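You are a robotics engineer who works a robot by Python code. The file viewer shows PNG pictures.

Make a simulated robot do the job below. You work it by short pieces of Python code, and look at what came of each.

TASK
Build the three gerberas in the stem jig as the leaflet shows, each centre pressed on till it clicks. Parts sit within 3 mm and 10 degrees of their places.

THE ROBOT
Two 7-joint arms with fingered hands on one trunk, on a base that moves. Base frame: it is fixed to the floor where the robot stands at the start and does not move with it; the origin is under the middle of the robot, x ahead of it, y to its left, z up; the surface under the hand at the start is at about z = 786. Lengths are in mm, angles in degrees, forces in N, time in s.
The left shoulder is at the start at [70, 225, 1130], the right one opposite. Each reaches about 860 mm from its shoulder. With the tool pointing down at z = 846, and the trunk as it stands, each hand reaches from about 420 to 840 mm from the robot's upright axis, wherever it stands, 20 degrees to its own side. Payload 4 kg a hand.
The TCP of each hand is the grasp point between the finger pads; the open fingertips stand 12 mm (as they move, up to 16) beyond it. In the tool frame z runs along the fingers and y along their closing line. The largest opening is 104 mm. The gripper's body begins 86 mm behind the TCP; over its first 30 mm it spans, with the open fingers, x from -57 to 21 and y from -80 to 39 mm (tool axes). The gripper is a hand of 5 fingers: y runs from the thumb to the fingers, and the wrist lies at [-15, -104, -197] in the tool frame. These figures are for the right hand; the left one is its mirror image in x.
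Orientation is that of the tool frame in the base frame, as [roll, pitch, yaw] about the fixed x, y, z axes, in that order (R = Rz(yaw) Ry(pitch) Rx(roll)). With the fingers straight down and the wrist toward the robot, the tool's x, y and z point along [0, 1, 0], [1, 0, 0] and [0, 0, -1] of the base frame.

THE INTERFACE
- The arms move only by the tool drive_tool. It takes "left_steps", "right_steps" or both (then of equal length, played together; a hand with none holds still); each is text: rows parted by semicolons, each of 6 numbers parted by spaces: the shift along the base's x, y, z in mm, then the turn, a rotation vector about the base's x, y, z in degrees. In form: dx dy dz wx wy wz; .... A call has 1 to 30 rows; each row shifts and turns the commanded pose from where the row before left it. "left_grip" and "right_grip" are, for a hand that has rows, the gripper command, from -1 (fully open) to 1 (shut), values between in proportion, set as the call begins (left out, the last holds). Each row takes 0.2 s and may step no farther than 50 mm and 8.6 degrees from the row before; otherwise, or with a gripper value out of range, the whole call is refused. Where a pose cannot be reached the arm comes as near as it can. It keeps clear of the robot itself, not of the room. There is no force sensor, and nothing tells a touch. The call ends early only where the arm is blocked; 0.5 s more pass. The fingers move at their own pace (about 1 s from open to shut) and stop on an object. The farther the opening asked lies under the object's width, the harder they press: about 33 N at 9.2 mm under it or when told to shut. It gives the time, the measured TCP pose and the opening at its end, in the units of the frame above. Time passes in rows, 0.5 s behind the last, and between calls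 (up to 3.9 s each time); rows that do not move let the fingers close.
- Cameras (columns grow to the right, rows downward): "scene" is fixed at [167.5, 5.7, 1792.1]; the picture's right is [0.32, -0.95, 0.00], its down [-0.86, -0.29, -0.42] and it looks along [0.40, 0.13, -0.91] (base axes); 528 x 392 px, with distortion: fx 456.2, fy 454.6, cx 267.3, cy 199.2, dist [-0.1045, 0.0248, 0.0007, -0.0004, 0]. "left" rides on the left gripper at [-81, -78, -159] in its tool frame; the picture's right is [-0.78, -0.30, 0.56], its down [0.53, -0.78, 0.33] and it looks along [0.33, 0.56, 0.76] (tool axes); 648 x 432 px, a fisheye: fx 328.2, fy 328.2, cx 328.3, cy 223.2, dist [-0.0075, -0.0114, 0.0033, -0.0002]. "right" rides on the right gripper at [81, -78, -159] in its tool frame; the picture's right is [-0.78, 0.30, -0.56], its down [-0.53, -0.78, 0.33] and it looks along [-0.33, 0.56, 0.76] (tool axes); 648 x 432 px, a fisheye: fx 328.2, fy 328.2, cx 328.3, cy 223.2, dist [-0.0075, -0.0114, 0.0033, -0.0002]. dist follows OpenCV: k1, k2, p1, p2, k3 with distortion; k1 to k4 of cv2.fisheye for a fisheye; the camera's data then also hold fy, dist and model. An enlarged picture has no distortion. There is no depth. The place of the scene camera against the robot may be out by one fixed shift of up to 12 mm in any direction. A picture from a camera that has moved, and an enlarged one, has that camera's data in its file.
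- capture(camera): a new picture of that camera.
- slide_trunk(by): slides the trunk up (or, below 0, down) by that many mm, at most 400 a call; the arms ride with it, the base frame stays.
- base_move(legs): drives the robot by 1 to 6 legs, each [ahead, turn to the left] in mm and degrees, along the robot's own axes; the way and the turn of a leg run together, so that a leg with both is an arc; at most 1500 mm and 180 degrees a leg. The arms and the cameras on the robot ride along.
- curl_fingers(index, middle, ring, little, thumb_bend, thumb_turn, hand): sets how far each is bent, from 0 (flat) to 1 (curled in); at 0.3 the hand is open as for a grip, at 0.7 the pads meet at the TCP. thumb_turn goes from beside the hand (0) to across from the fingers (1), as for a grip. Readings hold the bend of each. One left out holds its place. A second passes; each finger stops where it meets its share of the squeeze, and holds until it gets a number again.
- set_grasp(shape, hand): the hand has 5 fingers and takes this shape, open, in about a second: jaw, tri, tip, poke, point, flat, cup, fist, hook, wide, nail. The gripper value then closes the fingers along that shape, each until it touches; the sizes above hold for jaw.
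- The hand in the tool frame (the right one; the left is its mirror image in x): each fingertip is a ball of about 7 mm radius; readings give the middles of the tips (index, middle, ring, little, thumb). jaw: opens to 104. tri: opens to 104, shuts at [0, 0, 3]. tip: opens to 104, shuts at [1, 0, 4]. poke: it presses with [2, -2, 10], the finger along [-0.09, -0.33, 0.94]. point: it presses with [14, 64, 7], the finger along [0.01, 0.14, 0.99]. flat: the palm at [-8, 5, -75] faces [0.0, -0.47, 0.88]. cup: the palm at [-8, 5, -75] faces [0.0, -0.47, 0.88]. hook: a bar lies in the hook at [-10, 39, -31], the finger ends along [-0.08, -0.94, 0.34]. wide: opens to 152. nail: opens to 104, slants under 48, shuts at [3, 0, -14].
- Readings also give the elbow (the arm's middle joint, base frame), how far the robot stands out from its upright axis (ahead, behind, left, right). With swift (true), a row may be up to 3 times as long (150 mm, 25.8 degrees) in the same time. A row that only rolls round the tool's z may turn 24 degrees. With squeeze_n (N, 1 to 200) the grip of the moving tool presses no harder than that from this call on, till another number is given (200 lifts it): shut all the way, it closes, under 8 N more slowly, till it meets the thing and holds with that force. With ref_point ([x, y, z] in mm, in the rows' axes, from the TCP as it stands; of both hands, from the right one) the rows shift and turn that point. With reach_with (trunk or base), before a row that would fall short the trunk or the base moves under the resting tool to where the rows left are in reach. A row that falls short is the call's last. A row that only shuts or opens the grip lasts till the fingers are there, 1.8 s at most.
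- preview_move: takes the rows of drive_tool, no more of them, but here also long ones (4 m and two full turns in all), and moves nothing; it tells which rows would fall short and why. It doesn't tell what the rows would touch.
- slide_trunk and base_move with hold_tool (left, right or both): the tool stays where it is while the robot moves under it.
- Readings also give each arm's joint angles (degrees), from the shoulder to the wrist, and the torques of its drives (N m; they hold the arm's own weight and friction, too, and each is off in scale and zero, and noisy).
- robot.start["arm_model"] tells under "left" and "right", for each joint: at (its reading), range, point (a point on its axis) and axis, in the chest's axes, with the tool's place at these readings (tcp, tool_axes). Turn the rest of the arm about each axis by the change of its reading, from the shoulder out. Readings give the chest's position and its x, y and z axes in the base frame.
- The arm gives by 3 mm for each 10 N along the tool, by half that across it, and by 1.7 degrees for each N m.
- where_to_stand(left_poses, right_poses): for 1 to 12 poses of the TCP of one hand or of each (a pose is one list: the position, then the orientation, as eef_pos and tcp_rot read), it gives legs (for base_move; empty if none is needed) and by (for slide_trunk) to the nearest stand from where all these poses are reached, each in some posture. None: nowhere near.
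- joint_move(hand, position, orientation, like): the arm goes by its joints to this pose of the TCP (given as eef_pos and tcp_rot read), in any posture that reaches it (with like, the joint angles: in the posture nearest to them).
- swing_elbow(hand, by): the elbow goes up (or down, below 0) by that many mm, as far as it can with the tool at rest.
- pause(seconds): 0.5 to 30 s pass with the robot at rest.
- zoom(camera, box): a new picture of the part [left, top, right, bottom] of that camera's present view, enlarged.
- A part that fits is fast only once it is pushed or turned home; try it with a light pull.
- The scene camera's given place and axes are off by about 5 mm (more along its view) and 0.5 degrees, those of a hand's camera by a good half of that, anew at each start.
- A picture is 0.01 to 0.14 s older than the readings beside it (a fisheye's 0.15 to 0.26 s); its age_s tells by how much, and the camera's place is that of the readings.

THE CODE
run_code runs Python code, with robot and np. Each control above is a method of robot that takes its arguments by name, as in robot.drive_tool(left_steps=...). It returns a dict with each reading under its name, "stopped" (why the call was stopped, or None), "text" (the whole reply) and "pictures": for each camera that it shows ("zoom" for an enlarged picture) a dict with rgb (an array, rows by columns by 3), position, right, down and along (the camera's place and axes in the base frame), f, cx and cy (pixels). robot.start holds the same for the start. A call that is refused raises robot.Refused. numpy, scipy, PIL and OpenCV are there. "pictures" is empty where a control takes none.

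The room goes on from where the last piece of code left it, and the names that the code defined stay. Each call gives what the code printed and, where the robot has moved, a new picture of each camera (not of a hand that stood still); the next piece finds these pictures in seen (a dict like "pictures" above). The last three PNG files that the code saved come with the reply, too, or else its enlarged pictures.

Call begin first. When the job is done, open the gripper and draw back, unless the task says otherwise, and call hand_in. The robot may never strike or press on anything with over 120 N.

Request:
begin()

```text
The code runs in /workdir/runs/start0.
t: 0.0
left_eef_pos: [456.5, 402.5, 1057.4]
left_tcp_rot: [180.0, 0.0, 90.0]
left_opening: 103.3
left_shape: jaw
left_bend: [0.3, 0.3, 0.3, 0.3, 0.3, 0.97]
left_fingertips: [[-5.8, 57.8, 2.5], [10.7, 59.2, 4.7], [28.5, 59.9, -0.3], [42.6, 56.8, -19.2], [0.2, -58.3, 1.7]]
left_joint angles: [36.0, 64.6, 4.5, 118.4, 68.6, -104.6, 24.4]
left_joint torques: [9.14, 10.03, 5.33, 0.99, -0.32, 0.75, 0.05]
left_elbow: [168.6, 523.2, 1026.3]
right_eef_pos: [604.1, -98.5, 1017.6]
right_tcp_rot: [180.0, 0.1, 90.0]
right_opening: 103.7
right_shape: jaw
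right_bend: [0.3, 0.3, 0.3, 0.3, 0.3, 0.97]
right_fingertips: [[6.2, 57.4, 3.4], [-10.9, 58.3, 4.0], [-27.5, 58.7, 0.5], [-43.2, 56.9, -19.3], [0.0, -59.2, 2.2]]
right_joint angles: [80.3, 28.2, -62.1, 98.0, 50.5, -96.2, 57.3]
right_joint torques: [14.0, 1.18, 5.86, 0.42, -0.64, 0.5, -0.08]
right_elbow: [367.8, -365.6, 1090.6]
trunk travel left (down, up): [-625.0, 315.0]
robot x, y, heading: [1.6, 1.5, 0.0]
stands out: [679.0, 270.0, 601.0, 441.0]
chest position: [1.1, 0.7, 1129.3]
chest axes: [[1.0, 0.0, -0.0002], [0.0, 1.0, -0.0001], [0.0002, 0.0001, 1.0]]
at 0 s; pictures: scene, right, left
```

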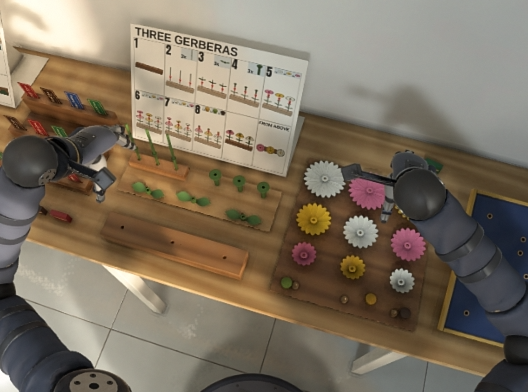

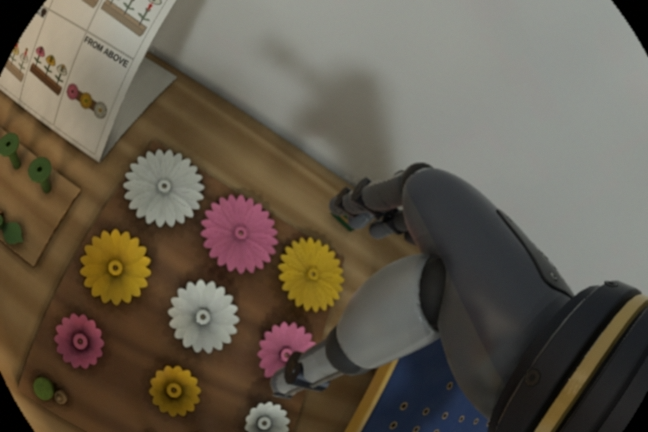

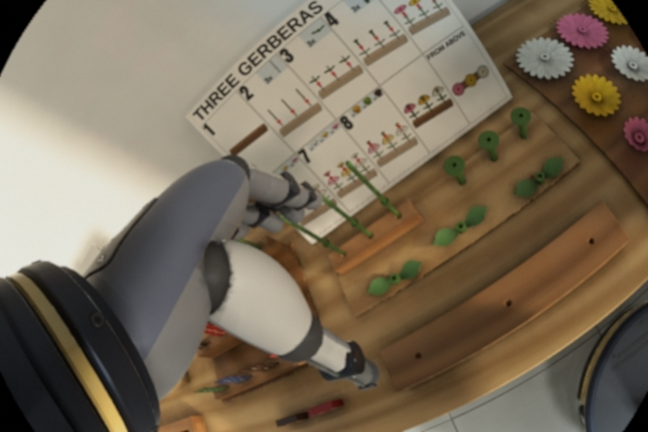

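```python
from PIL import Image
import json
print(robot.start.keys())
print(robot.start['arm_model'])
for k,v in robot.start['pictures'].items():
    print(k,{a:b for a,b in v.items() if a!='rgb'})
r=robot.zoom(camera='scene',box=[125,20,315,180])
print(r['text'])
print({a:(b if a!='rgb' else b.shape) for a,b in r['pictures']['zoom'].items()})
```

```text
dict_keys(['stopped', 'text', 't', 'left_eef_pos', 'left_tcp_rot', 'left_opening', 'left_shape', 'left_bend', 'left_fingertips', 'left_joint angles', 'left_joint torques', 'left_elbow', 'right_eef_pos', 'right_tcp_rot', 'right_opening', 'right_shape', 'right_bend', 'right_fingertips', 'right_joint angles', 'right_joint torques', 'right_elbow', 'trunk travel left (down, up)', 'robot x, y, heading', 'stands out', 'chest position', 'chest axes', 'pictures', 'arm_model'])
{'left': {'at': [35.97, 64.55, 4.52, 118.42, 68.64, -104.55, 24.41], 'range': [[-66.0, 170.0], [-23.0, 147.0], [-147.0, 147.0], [2.0, 144.0], [-164.0, 164.0], [-115.0, 115.0], [-172.0, 172.0]], 'point': [[69.8, 154.9, 0.1], [69.8, 224.9, 0.1], [94.8, 314.3, -34.3], [168.4, 523.5, -101.7], [234.9, 500.0, -29.2], [351.4, 415.7, 124.9], [384.5, 415.7, 81.0]], 'axis': [[0.0, -1.0, -0.0001], [0.8093, -0.0001, 0.5874], [-0.2524, -0.903, 0.3476], [0.5926, -0.4282, -0.6823], [-0.5526, 0.4001, -0.7311], [-0.33, -0.9106, -0.2489], [-0.6019, -0.0002, 0.7986]], 'slides': [False, False, False, False, False, False, False], 'tcp': [455.9, 400.8, -72.3], 'tool_axes': [[-0.0001, 1.0, 0.0002], [1.0, 0.0001, 0.0001], [0.0001, 0.0002, -1.0]]}, 'right': {'at': [80.33, 28.23, -62.07, 98.02, 50.53, -96.17, 57.33], 'range': [[-66.0, 170.0], [-23.0, 147.0], [-147.0, 147.0], [2.0, 144.0], [-164.0, 164.0], [-115.0, 115.0], [-172.0, 172.0]], 'point': [[69.8, -155.1, 0.1], [69.8, -225.1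, 0.0], [155.8, -272.0, -14.6], [366.2, -365.6, -40.9], [421.0, -289.8, -2.2], [497.8, -113.4, 83.9], [530.9, -113.4, 39.9]], 'axis': [[0.0, -1.0, -0.0001], [-0.1678, 0.0001, -0.9858], [0.8686, -0.473, -0.1479], [-0.0701, -0.4127, 0.9081], [0.3645, 0.8368, 0.4085], [0.6723, -0.54, 0.5064], [0.6015, -0.0004, -0.7989]], 'slides': [False, False, False, False, False, False, False], 'tcp': [602.2, -98.5, -113.4], 'tool_axes': [[0.0005, 1.0, -0.0001], [1.0, -0.0005, -0.0004], [-0.0004, -0.0001, -1.0]]}}
scene {'position': array([ 167.5,    5.7, 1792.1]), 'right': array([ 0.3196, -0.9475,  0.    ]), 'down': array([-0.8593, -0.2899, -0.4214]), 'along': array([ 0.3993,  0.1347, -0.9069]), 'f': 456.2, 'cx': 267.3, 'cy': 199.2, 'fy': 454.6, 'dist': array([-0.1045,  0.0248,  0.0007, -0.0004,  0.    ]), 'model': 'radial', 'age_s': 0.075}
right {'position': array([ 525.2,  -16.2, 1174.3]), 'right': array([ 0.2941, -0.7766,  0.557 ]), 'down': array([-0.7776, -0.5334, -0.333 ]), 'along': array([ 0.5557, -0.3352, -0.7608]), 'f': 328.2, 'cx': 328.3, 'cy': 223.2, 'fy': 328.2, 'dist': array([-0.0075, -0.0114,  0.0033, -0.0002]), 'model': 'fisheye', 'age_s': 0.209}
left {'position': array([ 377.4,  321.1, 1216.3]), 'right': array([-0.295 , -0.7766, -0.5567]), 'down': array([-0.7777,  0.5336, -0.3323]), 'along': array([ 0.5551,  0.3349, -0.7614]), 'f': 328.2, 'cx': 328.3, 'cy': 223.2, 'fy': 328.2, 'dist': array([-0.0075, -0.0114,  0.0033, -0.0002]), 'model': 'fisheye', 'age_s': 0.179}
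2.37 times; it has an f, cx and cy of its own
{'position': array([ 167.5,    5.7, 1792.1]), 'right': array([ 0.3196, -0.9475,  0.    ]), 'down': array([-0.8593, -0.2899, -0.4214]), 'along': array([ 0.3993,  0.1347, -0.9069]), 'f': 1082.6, 'cx': 379.6, 'cy': 438.5, 'age_s': 0.075, 'rgb': (393, 528, 3)}
at 0 s; pictures: 002_zoom.png
```

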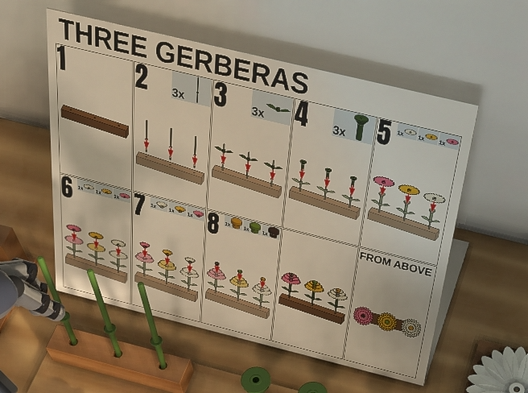

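```python
def zs(cam,box,name=None,scale=2):
    r=robot.zoom(camera=cam,box=box)
    p=r['pictures']['zoom']
    im=Image.fromarray(p['rgb'])
    if name:
        im.resize((int(im.width*scale),int(im.height*scale)),Image.LANCZOS).save(name)
    return p
zs('scene',[130,35,218,100],'a.png')
zs('scene',[218,50,306,115],'b.png')
zs('scene',[130,85,218,150],'c.png')
```

```text
at 0 s; pictures: a.png, b.png, c.png
```

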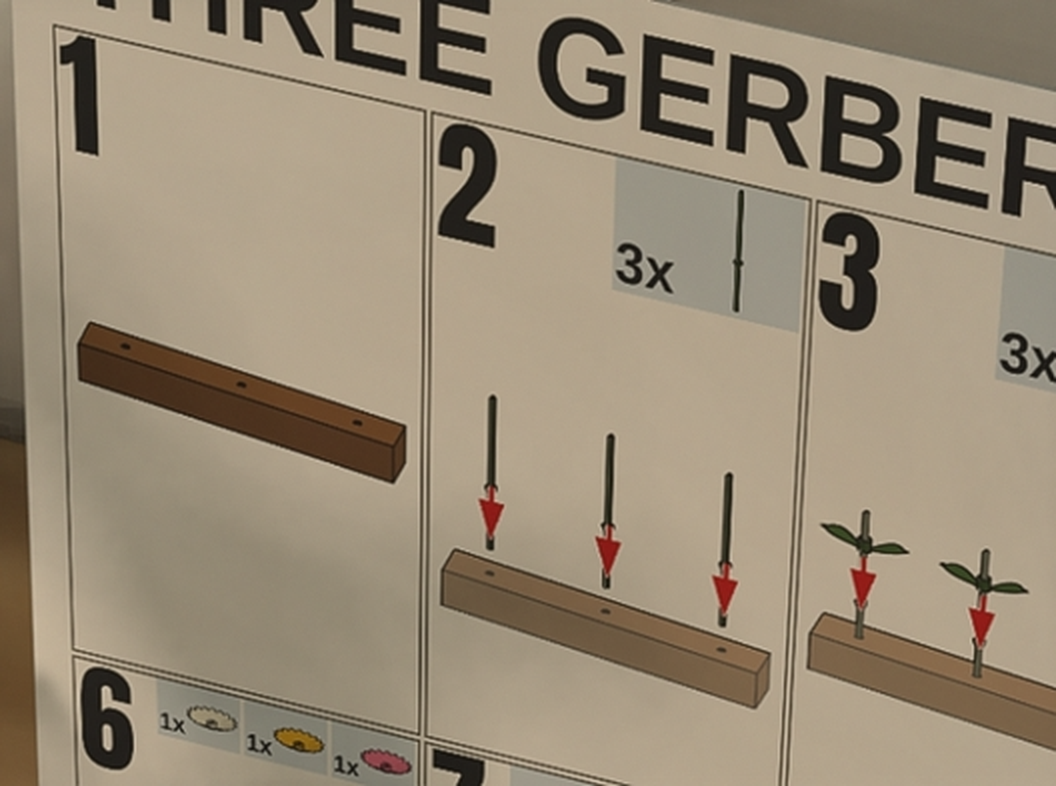

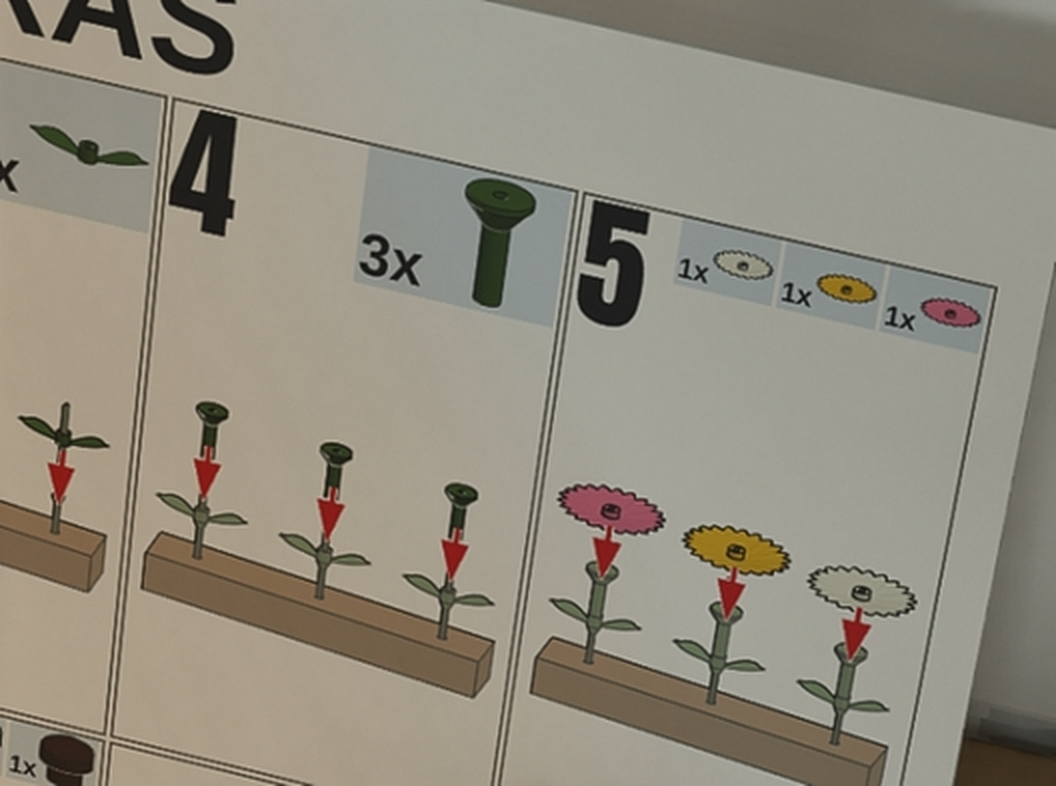

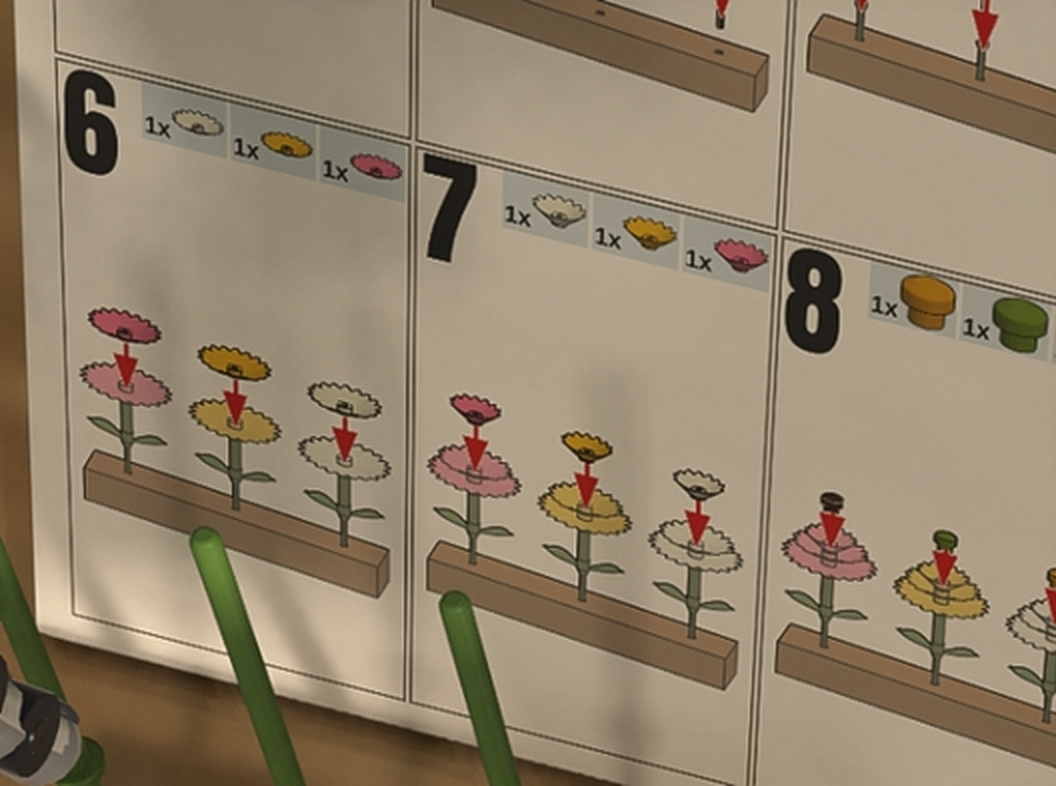

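```python
zs('scene',[190,98,278,163],'a.png')
zs('scene',[220,110,308,175],'b.png')
zs('scene',[95,120,295,290],'c.png')
```

```text
at 0 s; pictures: a.png, b.png, c.png
```

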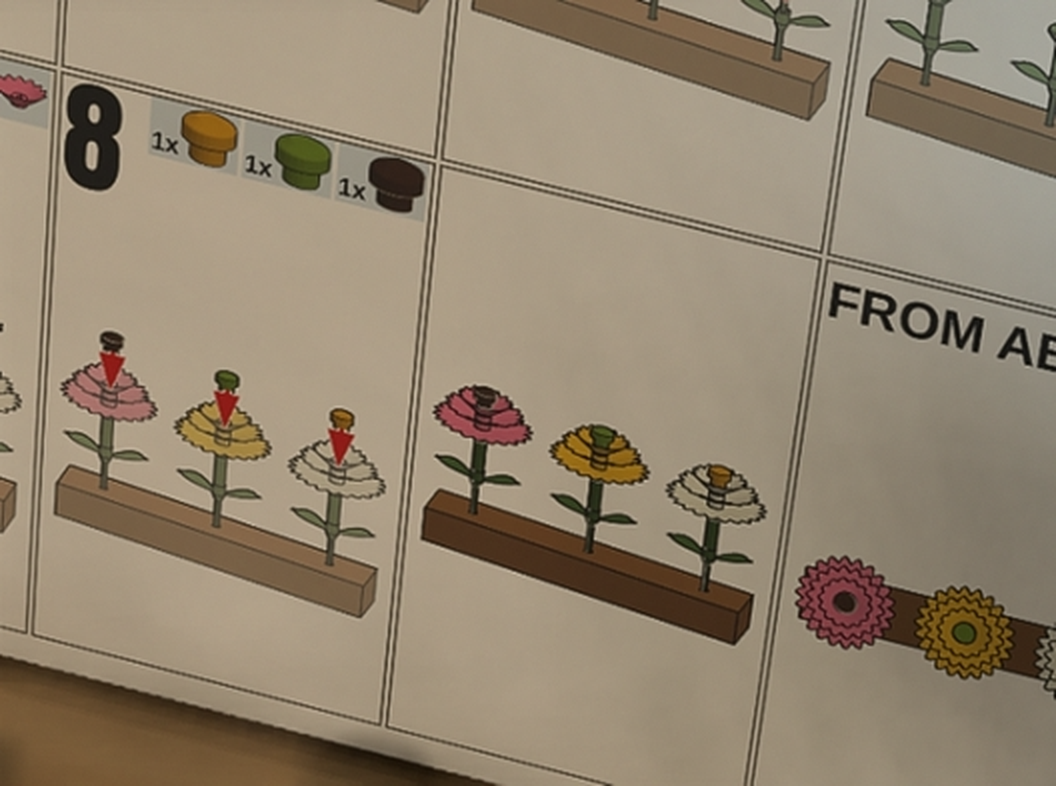

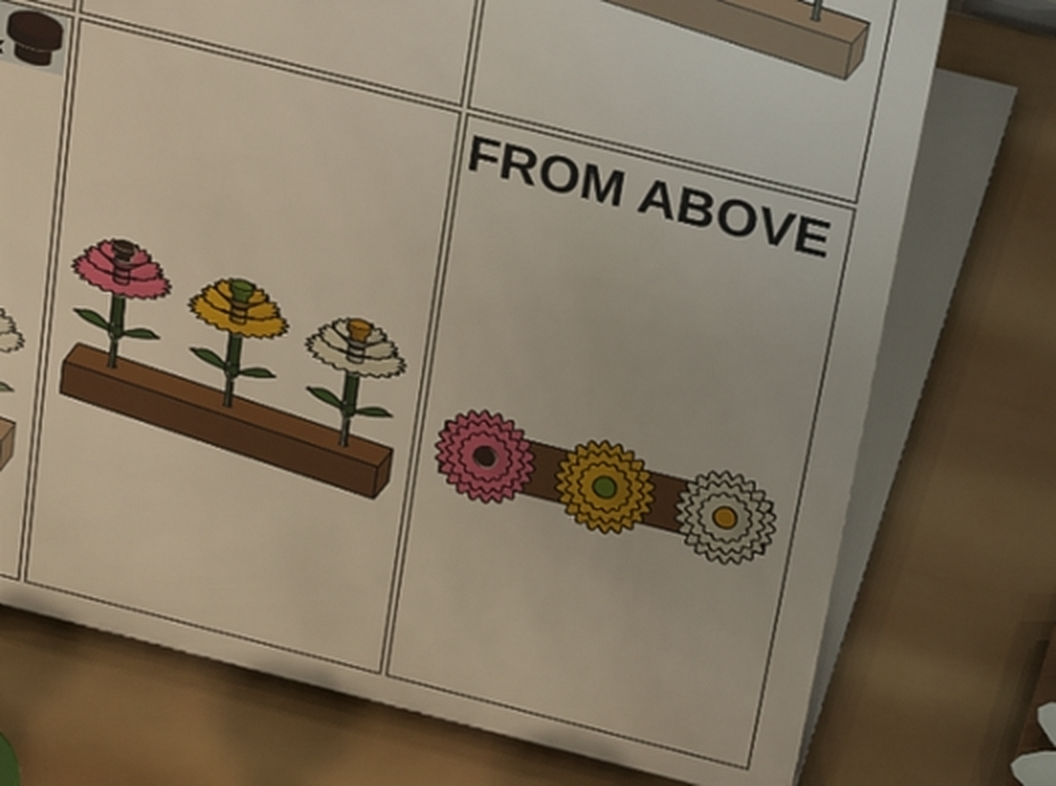

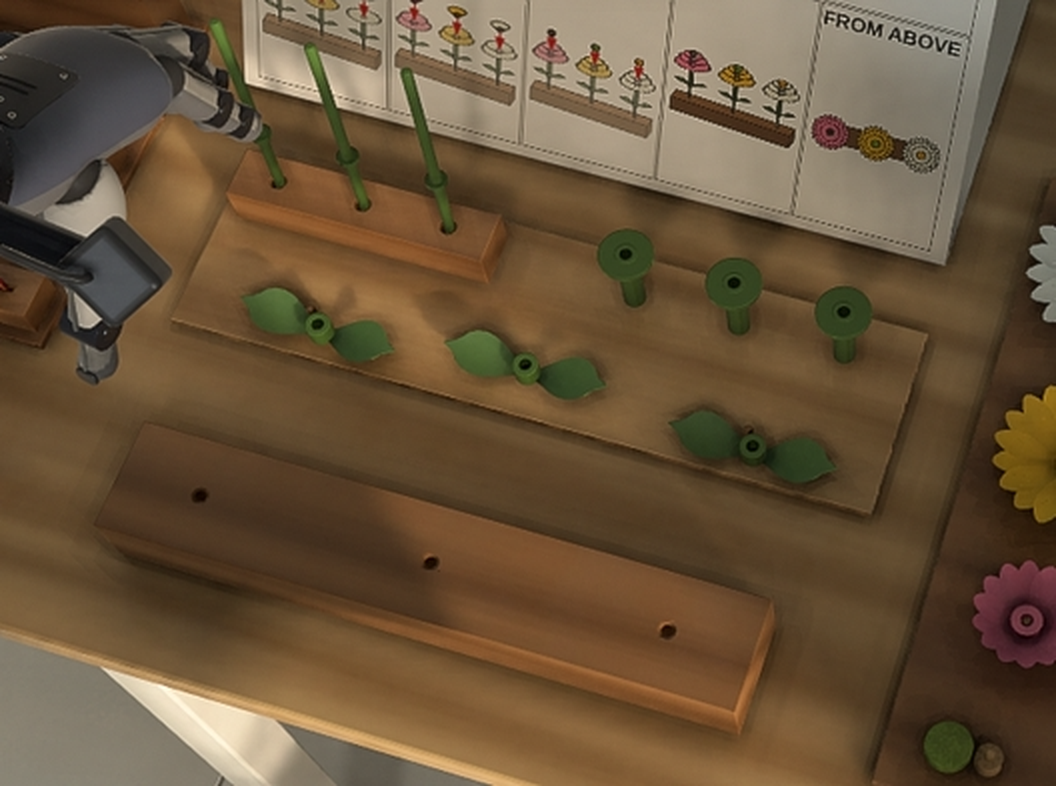

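```python
zs('scene',[265,150,445,340],'a.png')
zs('scene',[270,255,358,320],'b.png')
zs('scene',[340,270,428,335],'c.png')
```

```text
at 0 s; pictures: a.png, b.png, c.png
```

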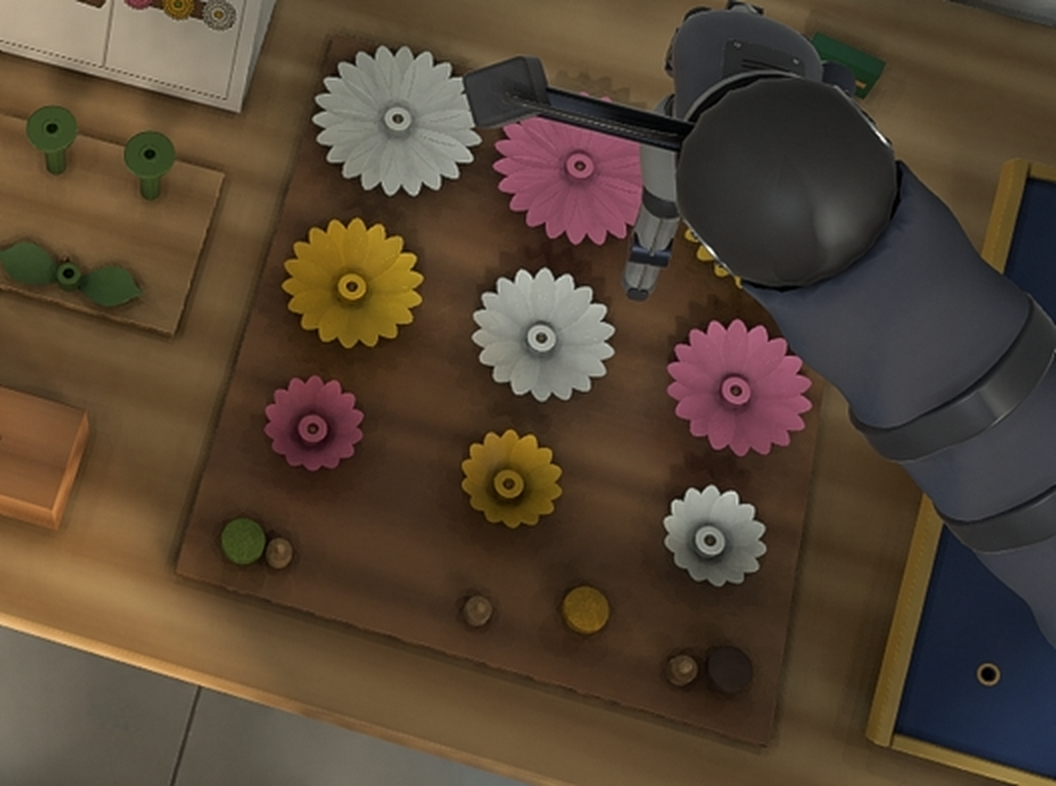

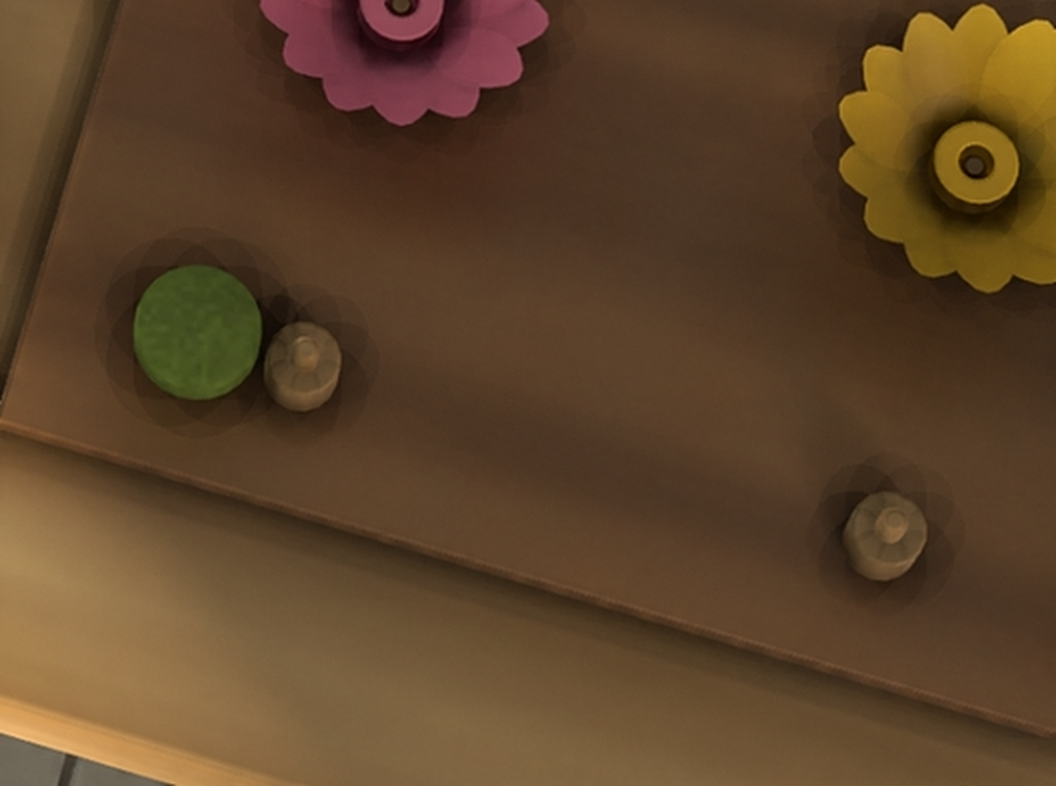

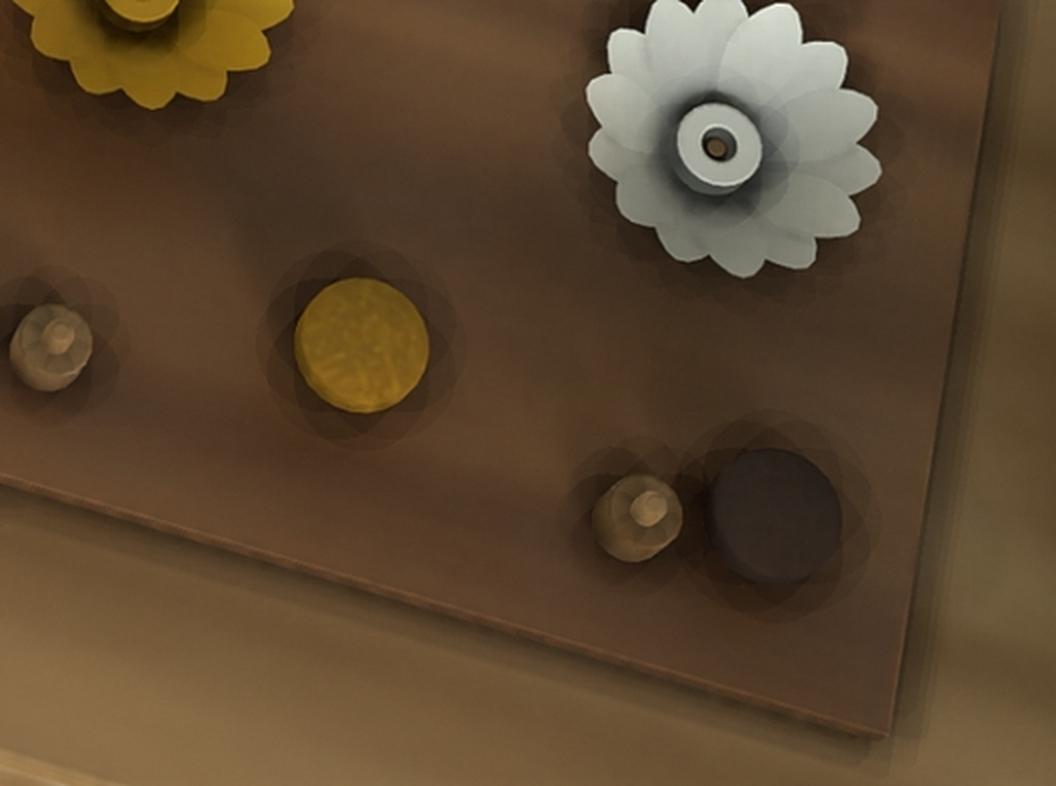

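```python
import cv2
from scipy.spatial.transform import Rotation as Rot
np.set_printoptions(precision=2,suppress=True,linewidth=160)
def ray(p,u,v):
    m=p.get('model',None)
    fy=p.get('fy',p['f'])
    if m=='fisheye':
        K=np.array([[p['f'],0,p['cx']],[0,fy,p['cy']],[0,0,1.]])
        xd=(u-p['cx'])/p['f']; yd=(v-p['cy'])/fy
        td=np.hypot(xd,yd); th=td; k=p['dist']
        for _ in range(20):
            th=td/(1+k[0]*th**2+k[1]*th**4+k[2]*th**6+k[3]*th**8)
        s=np.sin(th)/max(td,1e-9)
        c=np.array([xd*s,yd*s,np.cos(th)])
    elif m=='radial':
        K=np.array([[p['f'],0,p['cx']],[0,fy,p['cy']],[0,0,1.]])
        x,y=cv2.undistortPoints(np.array([[[u,v]]],float),K,np.array(p['dist'],float))[0,0]
        c=np.array([x,y,1.])
    else:
        c=np.array([(u-p['cx'])/p['f'],(v-p['cy'])/fy,1.])
    d=c[0]*np.array(p['right'])+c[1]*np.array(p['down'])+c[2]*np.array(p['along'])
    return np.array(p['position'],float),d/np.linalg.norm(d)
def onz(p,u,v,z):
    o,d=ray(p,u,v); return o+d*(z-o[2])/d[2]
def proj(p,X):
    X=np.atleast_2d(np.array(X,float))-np.array(p['position'])
    x=X@np.array(p['right']); y=X@np.array(p['down']); z=X@np.array(p['along'])
    m=p.get('model',None); fy=p.get('fy',p['f'])
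    if m=='fisheye':
        r=np.hypot(x,y); th=np.arctan2(r,z); k=p['dist']
        td=th*(1+k[0]*th**2+k[1]*th**4+k[2]*th**6+k[3]*th**8)
        a=x/np.maximum(r,1e-9)*td; b=y/np.maximum(r,1e-9)*td
    elif m=='radial':
        a=x/z;b=y/z;r2=a*a+b*b;k=p['dist']
        f=1+k[0]*r2+k[1]*r2**2+k[4]*r2**3
        a,b=a*f+2*k[2]*a*b+k[3]*(r2+2*a*a), b*f+k[2]*(r2+2*b*b)+2*k[3]*a*b
    else:
        a=x/z;b=y/z
    return np.squeeze(np.stack([a*p['f']+p['cx'],b*fy+p['cy']],-1))
def tri(rays):
    A=np.zeros((3,3));b=np.zeros(3)
    for o,d in rays:
        M=np.eye(3)-np.outer(d,d);A+=M;b+=M@o
    X=np.linalg.solve(A,b)
    return X,[np.linalg.norm(np.cross(X-o,d)) for o,d in rays]
S0=robot.start['pictures']['scene'];L0=robot.start['pictures']['left'];R0=robot.start['pictures']['right']
pz=zs('scene',[95,120,295,290])
for n,(u,v),(a,b) in [('h1',(200,495),(418,355)),('h2',(431,562),(509,303)),('h3',(668,631),(591,241)),('s3top',(407,72),(349,163)),('s3base',(448,229),(399,216)),('cal1',(625,254),(455,165)),('cal3',(843,312),(521,116)),('leaf2',(525,365),(461,227))]:
    print(n,tri([ray(pz,u/2-.25,v/2-.25),ray(L0,a,b)]))
pz=zs('scene',[265,150,445,340])
for n,(u,v),(a,b) in [('Wl',(398,118),(165,186)),('Pl',(580,165),(241,233)),('Ym',(352,286),(115,268)),('Wm',(541,338),(203,316)),('Ps',(312,428),(81,342)),('Ys',(508,484),(174,390)),('Gc',(243,540),(43,387))]:
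    print(n,tri([ray(pz,u/2-.25,v/2-.25),ray(R0,a,b)]))
```

```text
h1 (array([426.05, 451.96, 801.37]), [np.float64(0.6089955196833047), np.float64(0.6089955196833684)])
h2 (array([426.59, 319.23, 818.39]), [np.float64(0.9774077569825621), np.float64(0.9774077569824706)])
h3 (array([431.12, 194.1 , 820.23]), [np.float64(1.6474585291026094), np.float64(1.6474585291029007)])
s3top (array([610.23, 383.9 , 963.56]), [np.float64(1.339982205904788), np.float64(1.3399822059047912)])
s3base (array([605.2 , 389.05, 818.24]), [np.float64(2.918499629491521), np.float64(2.918499629491675)])
cal1 (array([610.15, 285.75, 840.95]), [np.float64(1.9741867315090516), np.float64(1.9741867315088928)])
cal3 (array([615.55, 167.07, 839.1 ]), [np.float64(2.0525742756094245), np.float64(2.0525742756094347)])
leaf2 (array([551.37, 324.53, 795.49]), [np.float64(1.5435497932622633), np.float64(1.5435497932624558)])
Wl (array([693.57,  37.22, 820.71]), [np.float64(1.3371940722861886), np.float64(1.3371940722863196)])
Pl (array([720.74, -76.8 , 775.37]), [np.float64(0.31346680189939913), np.float64(0.3134668018991782)])
Ym (array([583.44,  34.  , 812.95]), [np.float64(1.469990665929395), np.float64(1.4699906659295183)])
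Wm (array([592.91, -78.39, 796.76]), [np.float64(1.1107793132806973), np.float64(1.1107793132807082)])
Ps (array([495.19,  30.59, 808.74]), [np.float64(0.5650890206681328), np.float64(0.565089020668123)])
Ys (array([499.81, -81.05, 804.75]), [np.float64(0.9443587453828561), np.float64(0.9443587453828693)])
Gc (array([424.51,  49.37, 801.43]), [np.float64(1.8094957253214754), np.float64(1.8094957253214043)])
at 0 s; pictures: 012_zoom.png, 013_zoom.png
```

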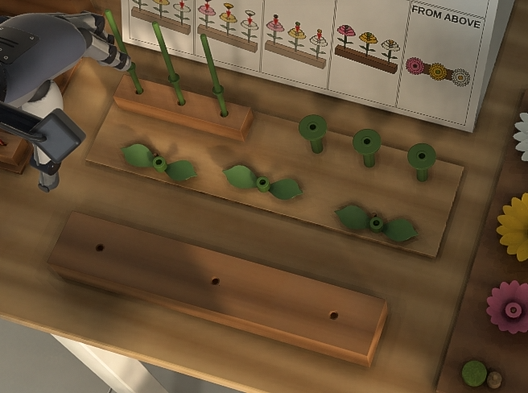

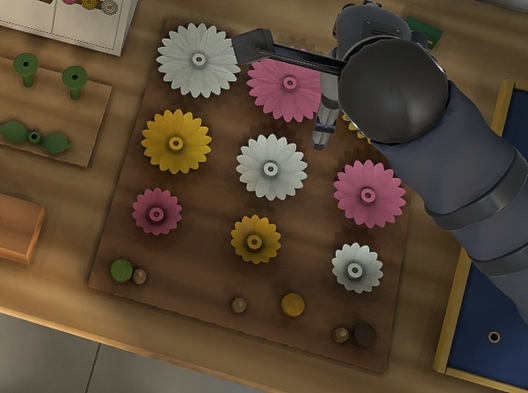

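```python
ST=dict(robot.start)
def upd(r):
    global ST
    for k,v in r.items():
        if k not in('pictures',): ST[k]=v
    if r.get('stopped'): print('STOPPED:',r['stopped'])
    return r
def pos(h): return np.array(ST[h+'_eef_pos'],float)
def rot(h): return Rot.from_euler('xyz',ST[h+'_tcp_rot'],degrees=True)
def Rd(yaw=0,tilt=0,side=0):
    # tool down, yawed about base z (0: wrist toward robot); tilt>0: fingers point forward (wrist lower), side: about heading axis
    return Rot.from_euler('z',yaw,degrees=True)*Rot.from_euler('x',side,degrees=True)*Rot.from_euler('y',-tilt,degrees=True)*Rot.from_euler('xyz',[180,0,90],degrees=True)
def fmt(rows): return '; '.join(' '.join('%.3f'%x for x in r) for r in rows)
def drive(h,rows,grip=None,**kw):
    a={h+'_steps':fmt(rows)}
    if grip is not None: a[h+'_grip']=float(grip)
    return upd(robot.drive_tool(**a,**kw))
def grip(h,g,n=1,**kw):
    return drive(h,[[0]*6]*n,g,**kw)
def tips(h): return np.array(ST[h+'_fingertips'])
for sh in ['tri','tip','nail']:
    upd(robot.set_grasp(shape=sh,hand='right'))
    print(sh,ST['right_opening'],ST['right_bend'],tips('right').tolist())
    for g in [-0.5,0,0.4,0.7,0.9,1]:
        r=grip('right',g)
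        print('  ',g,ST['right_opening'],ST['right_bend'],tips('right').tolist())
print(r['text'])
```

```text
tri 102.1 [0.31, 0.3, 0.92, 0.92, 0.3, 0.97] [[8.8, 57.8, 2.4], [-8.3, 59.4, 4.4], [-25.2, -7.5, -49.9], [-36.8, -8.2, -56.3], [0.0, -59.2, 2.2]]
   -0.5 76.5 [0.4, 0.4, 0.95, 0.96, 0.41, 0.99] [[9.4, 44.2, 3.9], [-7.9, 45.9, 4.2], [-24.7, -8.2, -56.6], [-35.8, -7.8, -61.7], [0.6, -45.8, 3.2]]
   0 45.9 [0.52, 0.52, 0.96, 0.97, 0.53, 1.0] [[9.0, 31.8, 3.8], [-8.3, 30.2, 3.8], [-24.5, -6.2, -56.1], [-35.3, -8.0, -63.5], [-0.1, -28.8, 2.8]]
   0.4 32.9 [0.58, 0.58, 0.95, 0.96, 0.57, 1.0] [[8.6, 23.0, 3.6], [-8.9, 23.0, 3.4], [-25.0, -6.9, -54.6], [-37.5, -8.3, -60.3], [0.2, -24.0, 3.3]]
   0.7 14.6 [0.68, 0.68, 0.96, 0.97, 0.65, 1.0] [[7.7, 12.1, 3.2], [-9.0, 11.0, 3.1], [-24.1, -7.5, -56.8], [-36.2, -8.1, -63.1], [0.4, -8.1, 0.8]]
   0.9 6.4 [0.71, 0.71, 0.98, 0.98, 0.74, 1.0] [[7.9, 7.3, 3.6], [-8.7, 5.3, 0.9], [-24.6, -7.3, -59.0], [-35.8, -7.5, -64.8], [1.2, 0.2, -1.5]]
   1 0.0 [0.71, 0.71, 0.96, 0.97, 0.71, 1.0] [[8.3, 3.2, 3.9], [-7.5, 3.9, 2.3], [-25.3, -7.3, -57.2], [-36.6, -7.3, -63.1], [-0.1, -2.6, 1.2]]
tip 95.8 [0.33, 0.92, 0.96, 0.97, 0.33, 0.98] [[1.4, 52.9, 3.4], [-8.8, -4.9, -45.5], [-25.2, -6.7, -55.6], [-36.6, -7.3, -63.1], [-1.2, -52.9, 2.4]]
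   -0.5 77.1 [0.4, 0.93, 0.95, 0.96, 0.41, 0.99] [[0.5, 45.8, 4.5], [-8.1, -4.1, -46.6], [-25.2, -6.7, -55.6], [-36.8, -8.0, -62.4], [-0.5, -46.5, 3.8]]
   0 50.0 [0.5, 0.93, 0.95, 0.96, 0.51, 1.0] [[1.4, 32.7, 4.1], [-9.4, -3.7, -46.9], [-25.2, -6.7, -55.6], [-36.8, -8.0, -62.4], [-0.1, -33.4, 3.4]]
   0.4 32.0 [0.58, 0.93, 0.95, 0.96, 0.58, 1.0] [[-0.7, 21.7, 3.5], [-7.4, -3.7, -46.9], [-24.7, -7.0, -54.8], [-35.6, -7.8, -62.0], [-0.1, -23.0, 3.5]]
   0.7 14.2 [0.65, 0.93, 0.95, 0.96, 0.64, 1.0] [[1.2, 13.6, 4.0], [-9.2, -4.4, -46.3], [-25.0, -7.1, -55.8], [-35.6, -7.8, -62.0], [-0.2, -16.1, 3.0]]
   0.9 7.2 [0.71, 0.94, 0.96, 0.97, 0.68, 1.0] [[1.8, 6.6, 3.6], [-9.0, -3.8, -49.3], [-24.8, -7.1, -56.9], [-36.1, -8.2, -62.7], [0.3, -5.2, 1.3]]
   1 0.1 [0.71, 0.95, 0.97, 0.98, 0.7, 1.0] [[3.3, -0.7, 3.3], [-8.7, -5.0, -50.1], [-25.1, -7.1, -58.1], [-36.9, -8.1, -63.8], [-4.8, -1.4, 1.0]]
nail 95.1 [0.34, 0.93, 0.97, 0.98, 0.33, 0.98] [[0.3, 52.0, 3.9], [-9.4, -4.0, -48.1], [-23.9, -7.9, -57.6], [-35.7, -9.4, -63.6], [-0.5, -54.9, 3.2]]
   -0.5 76.3 [0.4, 0.93, 0.95, 0.96, 0.41, 0.99] [[-0.1, 45.7, 4.2], [-10.2, -4.0, -47.3], [-24.7, -6.9, -55.5], [-36.4, -8.2, -61.3], [0.2, -46.4, 3.7]]
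   0 52.4 [0.6, 0.93, 0.95, 0.97, 0.38, 1.0] [[0.8, 29.9, -10.5], [-10.2, -4.0, -47.3], [-25.2, -7.3, -56.2], [-36.7, -7.2, -62.4], [-0.4, -31.1, -9.7]]
   0.4 30.3 [0.71, 0.93, 0.95, 0.96, 0.5, 1.0] [[1.8, 22.2, -14.1], [-10.2, -4.0, -47.3], [-24.8, -6.9, -54.5], [-36.1, -8.1, -62.1], [2.1, -22.7, -15.4]]
   0.7 15.6 [0.73, 0.93, 0.95, 0.96, 0.5, 1.0] [[3.1, 15.0, -14.5], [-10.2, -4.0, -47.3], [-24.8, -6.9, -54.5], [-36.8, -8.2, -60.6], [3.1, -16.5, -14.5]]
   0.9 3.7 [0.75, 0.93, 0.95, 0.96, 0.5, 1.0] [[4.3, 9.2, -14.3], [-9.7, -4.4, -48.4], [-24.6, -7.4, -56.1], [-36.1, -8.4, -62.1], [2.2, -8.4, -15.4]]
   1 0.0 [0.76, 0.95, 0.97, 0.98, 0.53, 1.0] [[4.7, 4.9, -13.9], [-9.1, -4.1, -50.4], [-25.1, -6.3, -57.9], [-36.6, -7.5, -65.1], [1.8, -4.8, -15.7]]
t: 25.4
left_eef_pos: [456.4, 402.5, 1057.4]
left_tcp_rot: [180.0, 0.0, 90.0]
left_opening: 103.3
left_shape: jaw
left_bend: [0.3, 0.3, 0.3, 0.3, 0.3, 0.97]
left_fingertips: [[-5.8, 57.8, 2.5], [10.7, 59.2, 4.7], [28.5, 59.9, -0.3], [42.6, 56.8, -19.2], [0.2, -58.3, 1.7]]
left_joint angles: [36.0, 64.6, 4.5, 118.4, 68.6, -104.6, 24.4]
left_joint torques: [9.02, 10.1, 5.18, 1.04, -0.33, 0.75, 0.02]
left_elbow: [168.6, 523.2, 1026.3]
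right_eef_pos: [604.1, -98.5, 1017.6]
right_tcp_rot: [180.0, 0.1, 90.0]
right_opening: 0.0
right_shape: nail
right_bend: [0.76, 0.95, 0.97, 0.98, 0.53, 1.0]
right_fingertips: [[4.7, 4.9, -13.9], [-9.1, -4.1, -50.4], [-25.1, -6.3, -57.9], [-36.6, -7.5, -65.1], [1.8, -4.8, -15.7]]
right_joint angles: [80.3, 28.2, -62.1, 98.0, 50.5, -96.2, 57.3]
right_joint torques: [13.98, 1.0, 5.86, 0.32, -0.61, 0.46, -0.08]
right_elbow: [367.8, -365.6, 1090.6]
right joints allow a turn about the tool's z of: [120.0, -140.0]
trunk travel left (down, up): [-625.0, 315.0]
robot x, y, heading: [1.6, 1.5, 0.0]
stands out: [652.0, 270.0, 601.0, 441.0]
chest position: [1.1, 0.7, 1129.3]
chest axes: [[1.0, 0.0, -0.0002], [0.0, 1.0, -0.0001], [0.0002, 0.0001, 1.0]]
at 25 s; pictures: scene, right
```

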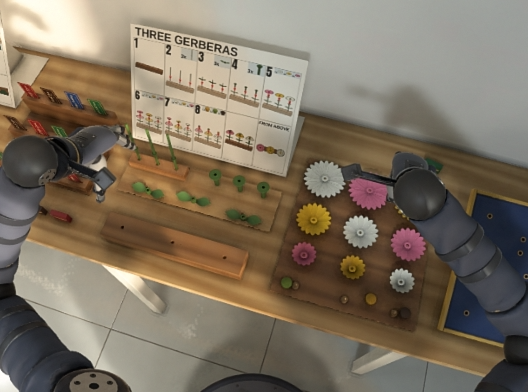

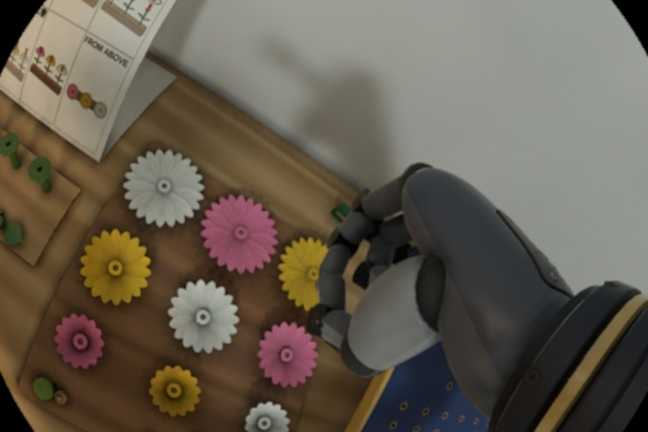

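```python
def eul(R): return R.as_euler('xyz',degrees=True).tolist()
def P(p,R): return [float(x) for x in p]+eul(R)
def plan_rows(p0,R0_,p1,R1,v=45,w=8,nmin=1):
    d=np.array(p1,float)-p0; rv=(R1*R0_.inv()).as_rotvec(degrees=True)
    n=int(max(nmin,np.ceil(np.linalg.norm(d)/v),np.ceil(np.linalg.norm(rv)/w)))
    return [list(d/n)+list(rv/n) for _ in range(n)]
def prev(h,wps):
    p,R=pos(h),rot(h);rows=[]
    for p1,R1 in wps:
        rows+=plan_rows(p,R,p1,R1,v=2000,w=170);p,R=np.array(p1,float),R1
    return robot.preview_move(**{h+'_steps':fmt(rows)})
r=prev('left',[((605,490,1000),Rd()),((605,490,940),Rd()),((605,490,1000),Rd()),((428,444,1000),Rd()),((428,194,1000),Rd()),((428,194,860),Rd()),((551,200,800),Rd()),((612,167,840),Rd())])
print(r['text'])
r=prev('right',[((700,37,810),Rd()),((700,-190,810),Rd()),((425,50,800),Rd()),((425,-200,800),Rd()),((428,194,1000),Rd(30)),((428,444,1000),Rd(50))])
print(r['text'])
r=robot.where_to_stand(left_poses=[P((605,490,940),Rd()),P((428,444,1000),Rd()),P((428,194,860),Rd()),P((612,167,840),Rd())],right_poses=[P((700,37,810),Rd()),P((700,-190,810),Rd()),P((425,50,800),Rd()),P((428,444,1000),Rd(45)),P((428,194,1000),Rd(45))])
print(r['text'])
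```

```text
every row is in reach
left fingertips at the last pose, as now bent (base frame): [[670.0, 160.0, 837.0], [671.0, 177.0, 836.0], [672.0, 194.0, 840.0], [669.0, 209.0, 859.0], [553.0, 166.0, 838.0]]
right hand would fall short: row 6 (row 6: the arm would meet the robot's body; short by 145.0 mm and 12.0 degrees; no clear posture reaches the last pose from here; with reach_with the robot looks for a place from which the rows are in reach)
right fingertips at the last pose, as now bent (base frame): [[426.0, 451.0, 1013.0], [431.0, 435.0, 1049.0], [441.0, 423.0, 1057.0], [449.0, 415.0, 1064.0], [422.0, 442.0, 1015.0]]
legs: [[0.0, 45.0], [106.1, 0.0], [0.0, -30.0]]
by: 0.0
at 25 s; pictures: scene
```

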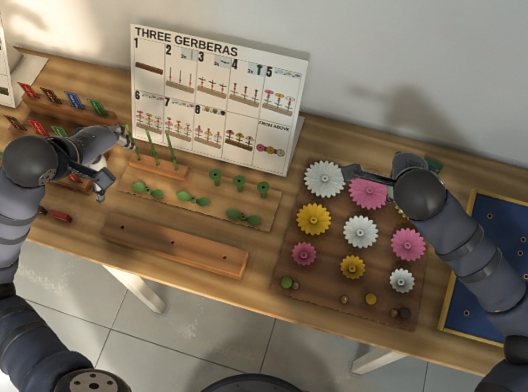

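```python
def move(h,p=None,R=None,v=40,w=7,g=None,settle=0,fix=0,**kw):
    p=pos(h) if p is None else np.array(p,float); R=rot(h) if R is None else R
    rows=plan_rows(pos(h),rot(h),p,R,v,w)+[[0]*6]*settle
    r=None
    for i in range(0,len(rows),30):
        r=drive(h,rows[i:i+30],g if i==0 else None,**kw)
        if r.get('stopped'): return r
    e=np.linalg.norm(pos(h)-p); a=np.linalg.norm((rot(h)*R.inv()).as_rotvec(degrees=True))
    if e>3 or a>1.5: print('move off by',round(e,1),round(a,1),pos(h), r['text'][:300])
    return r
def cap(cam):
    return robot.capture(camera=cam)['pictures'][cam]
CAMW={'scene':(528,392),'left':(648,432),'right':(648,432)}
def zat(cam,X,half=54,pic=None):
    pic=pic or cap(cam)
    u,v=proj(pic,X); W,H=CAMW[cam]; hh=half*H/W
    u=min(max(u,half),W-half); v=min(max(v,hh),H-hh)
    r=robot.zoom(camera=cam,box=[float(u-half),float(v-hh),float(u+half),float(v+hh)])
    return r['pictures']['zoom']
def save(p,name,scale=1):
    im=Image.fromarray(p['rgb'] if isinstance(p,dict) else p)
    if scale!=1: im=im.resize((int(im.width*scale),int(im.height*scale)),Image.LANCZOS)
    im.save(name)
def mosaic(ps,name,cols=2,scale=1):
    ims=[(p['rgb'] if isinstance(p,dict) else p) for p in ps]
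    H=max(i.shape[0] for i in ims);W=max(i.shape[1] for i in ims)
    rows=(len(ims)+cols-1)//cols
    M=np.zeros((rows*H,cols*W,3),np.uint8)
    for k,i in enumerate(ims): M[(k//cols)*H:(k//cols)*H+i.shape[0],(k%cols)*W:(k%cols)*W+i.shape[1]]=i
    save(M,name,scale)
upd(robot.set_grasp(shape='tri',hand='left'))
grip('left',0.5)
r=move('left',(470,420,940),Rd(),v=30)
print(pos('left'),ST['left_tcp_rot'])
L=cap('left')
ps=[zat('left',X,54,L) for X in [(428,319,820),(551,324,797),(610,286,825),(605,389,840)]]
for p in ps: print({a:(b if a!='rgb' else b.shape) for a,b in p.items()})
mosaic(ps,'a.png')
```

```text
[470.8 419.1 939.1] [180.0, 0.1, 90.0]
{'position': array([ 392.2,  338.1, 1098.7]), 'right': array([-0.3 , -0.78, -0.56]), 'down': array([-0.78,  0.53, -0.33]), 'along': array([ 0.55,  0.33, -0.76]), 'f': 1165.0, 'cx': -548.7, 'cy': 17.3, 'age_s': 0.182, 'rgb': (648, 648, 3)}
{'position': array([ 392.2,  338.1, 1098.7]), 'right': array([-0.3 , -0.78, -0.56]), 'down': array([-0.78,  0.53, -0.33]), 'along': array([ 0.55,  0.33, -0.76]), 'f': 1599.1, 'cx': -376.7, 'cy': 494.6, 'age_s': 0.182, 'rgb': (648, 648, 3)}
{'position': array([ 392.2,  338.1, 1098.7]), 'right': array([-0.3 , -0.78, -0.56]), 'down': array([-0.78,  0.53, -0.33]), 'along': array([ 0.55,  0.33, -0.76]), 'f': 1499.9, 'cx': -327.2, 'cy': 861.6, 'age_s': 0.182, 'rgb': (648, 648, 3)}
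{'position': array([ 392.2,  338.1, 1098.7]), 'right': array([-0.3 , -0.78, -0.56]), 'down': array([-0.78,  0.53, -0.33]), 'along': array([ 0.55,  0.33, -0.76]), 'f': 1873.9, 'cx': 80.2, 'cy': 629.4, 'age_s': 0.182, 'rgb': (648, 648, 3)}
at 29 s; pictures: scene, left, a.png
```

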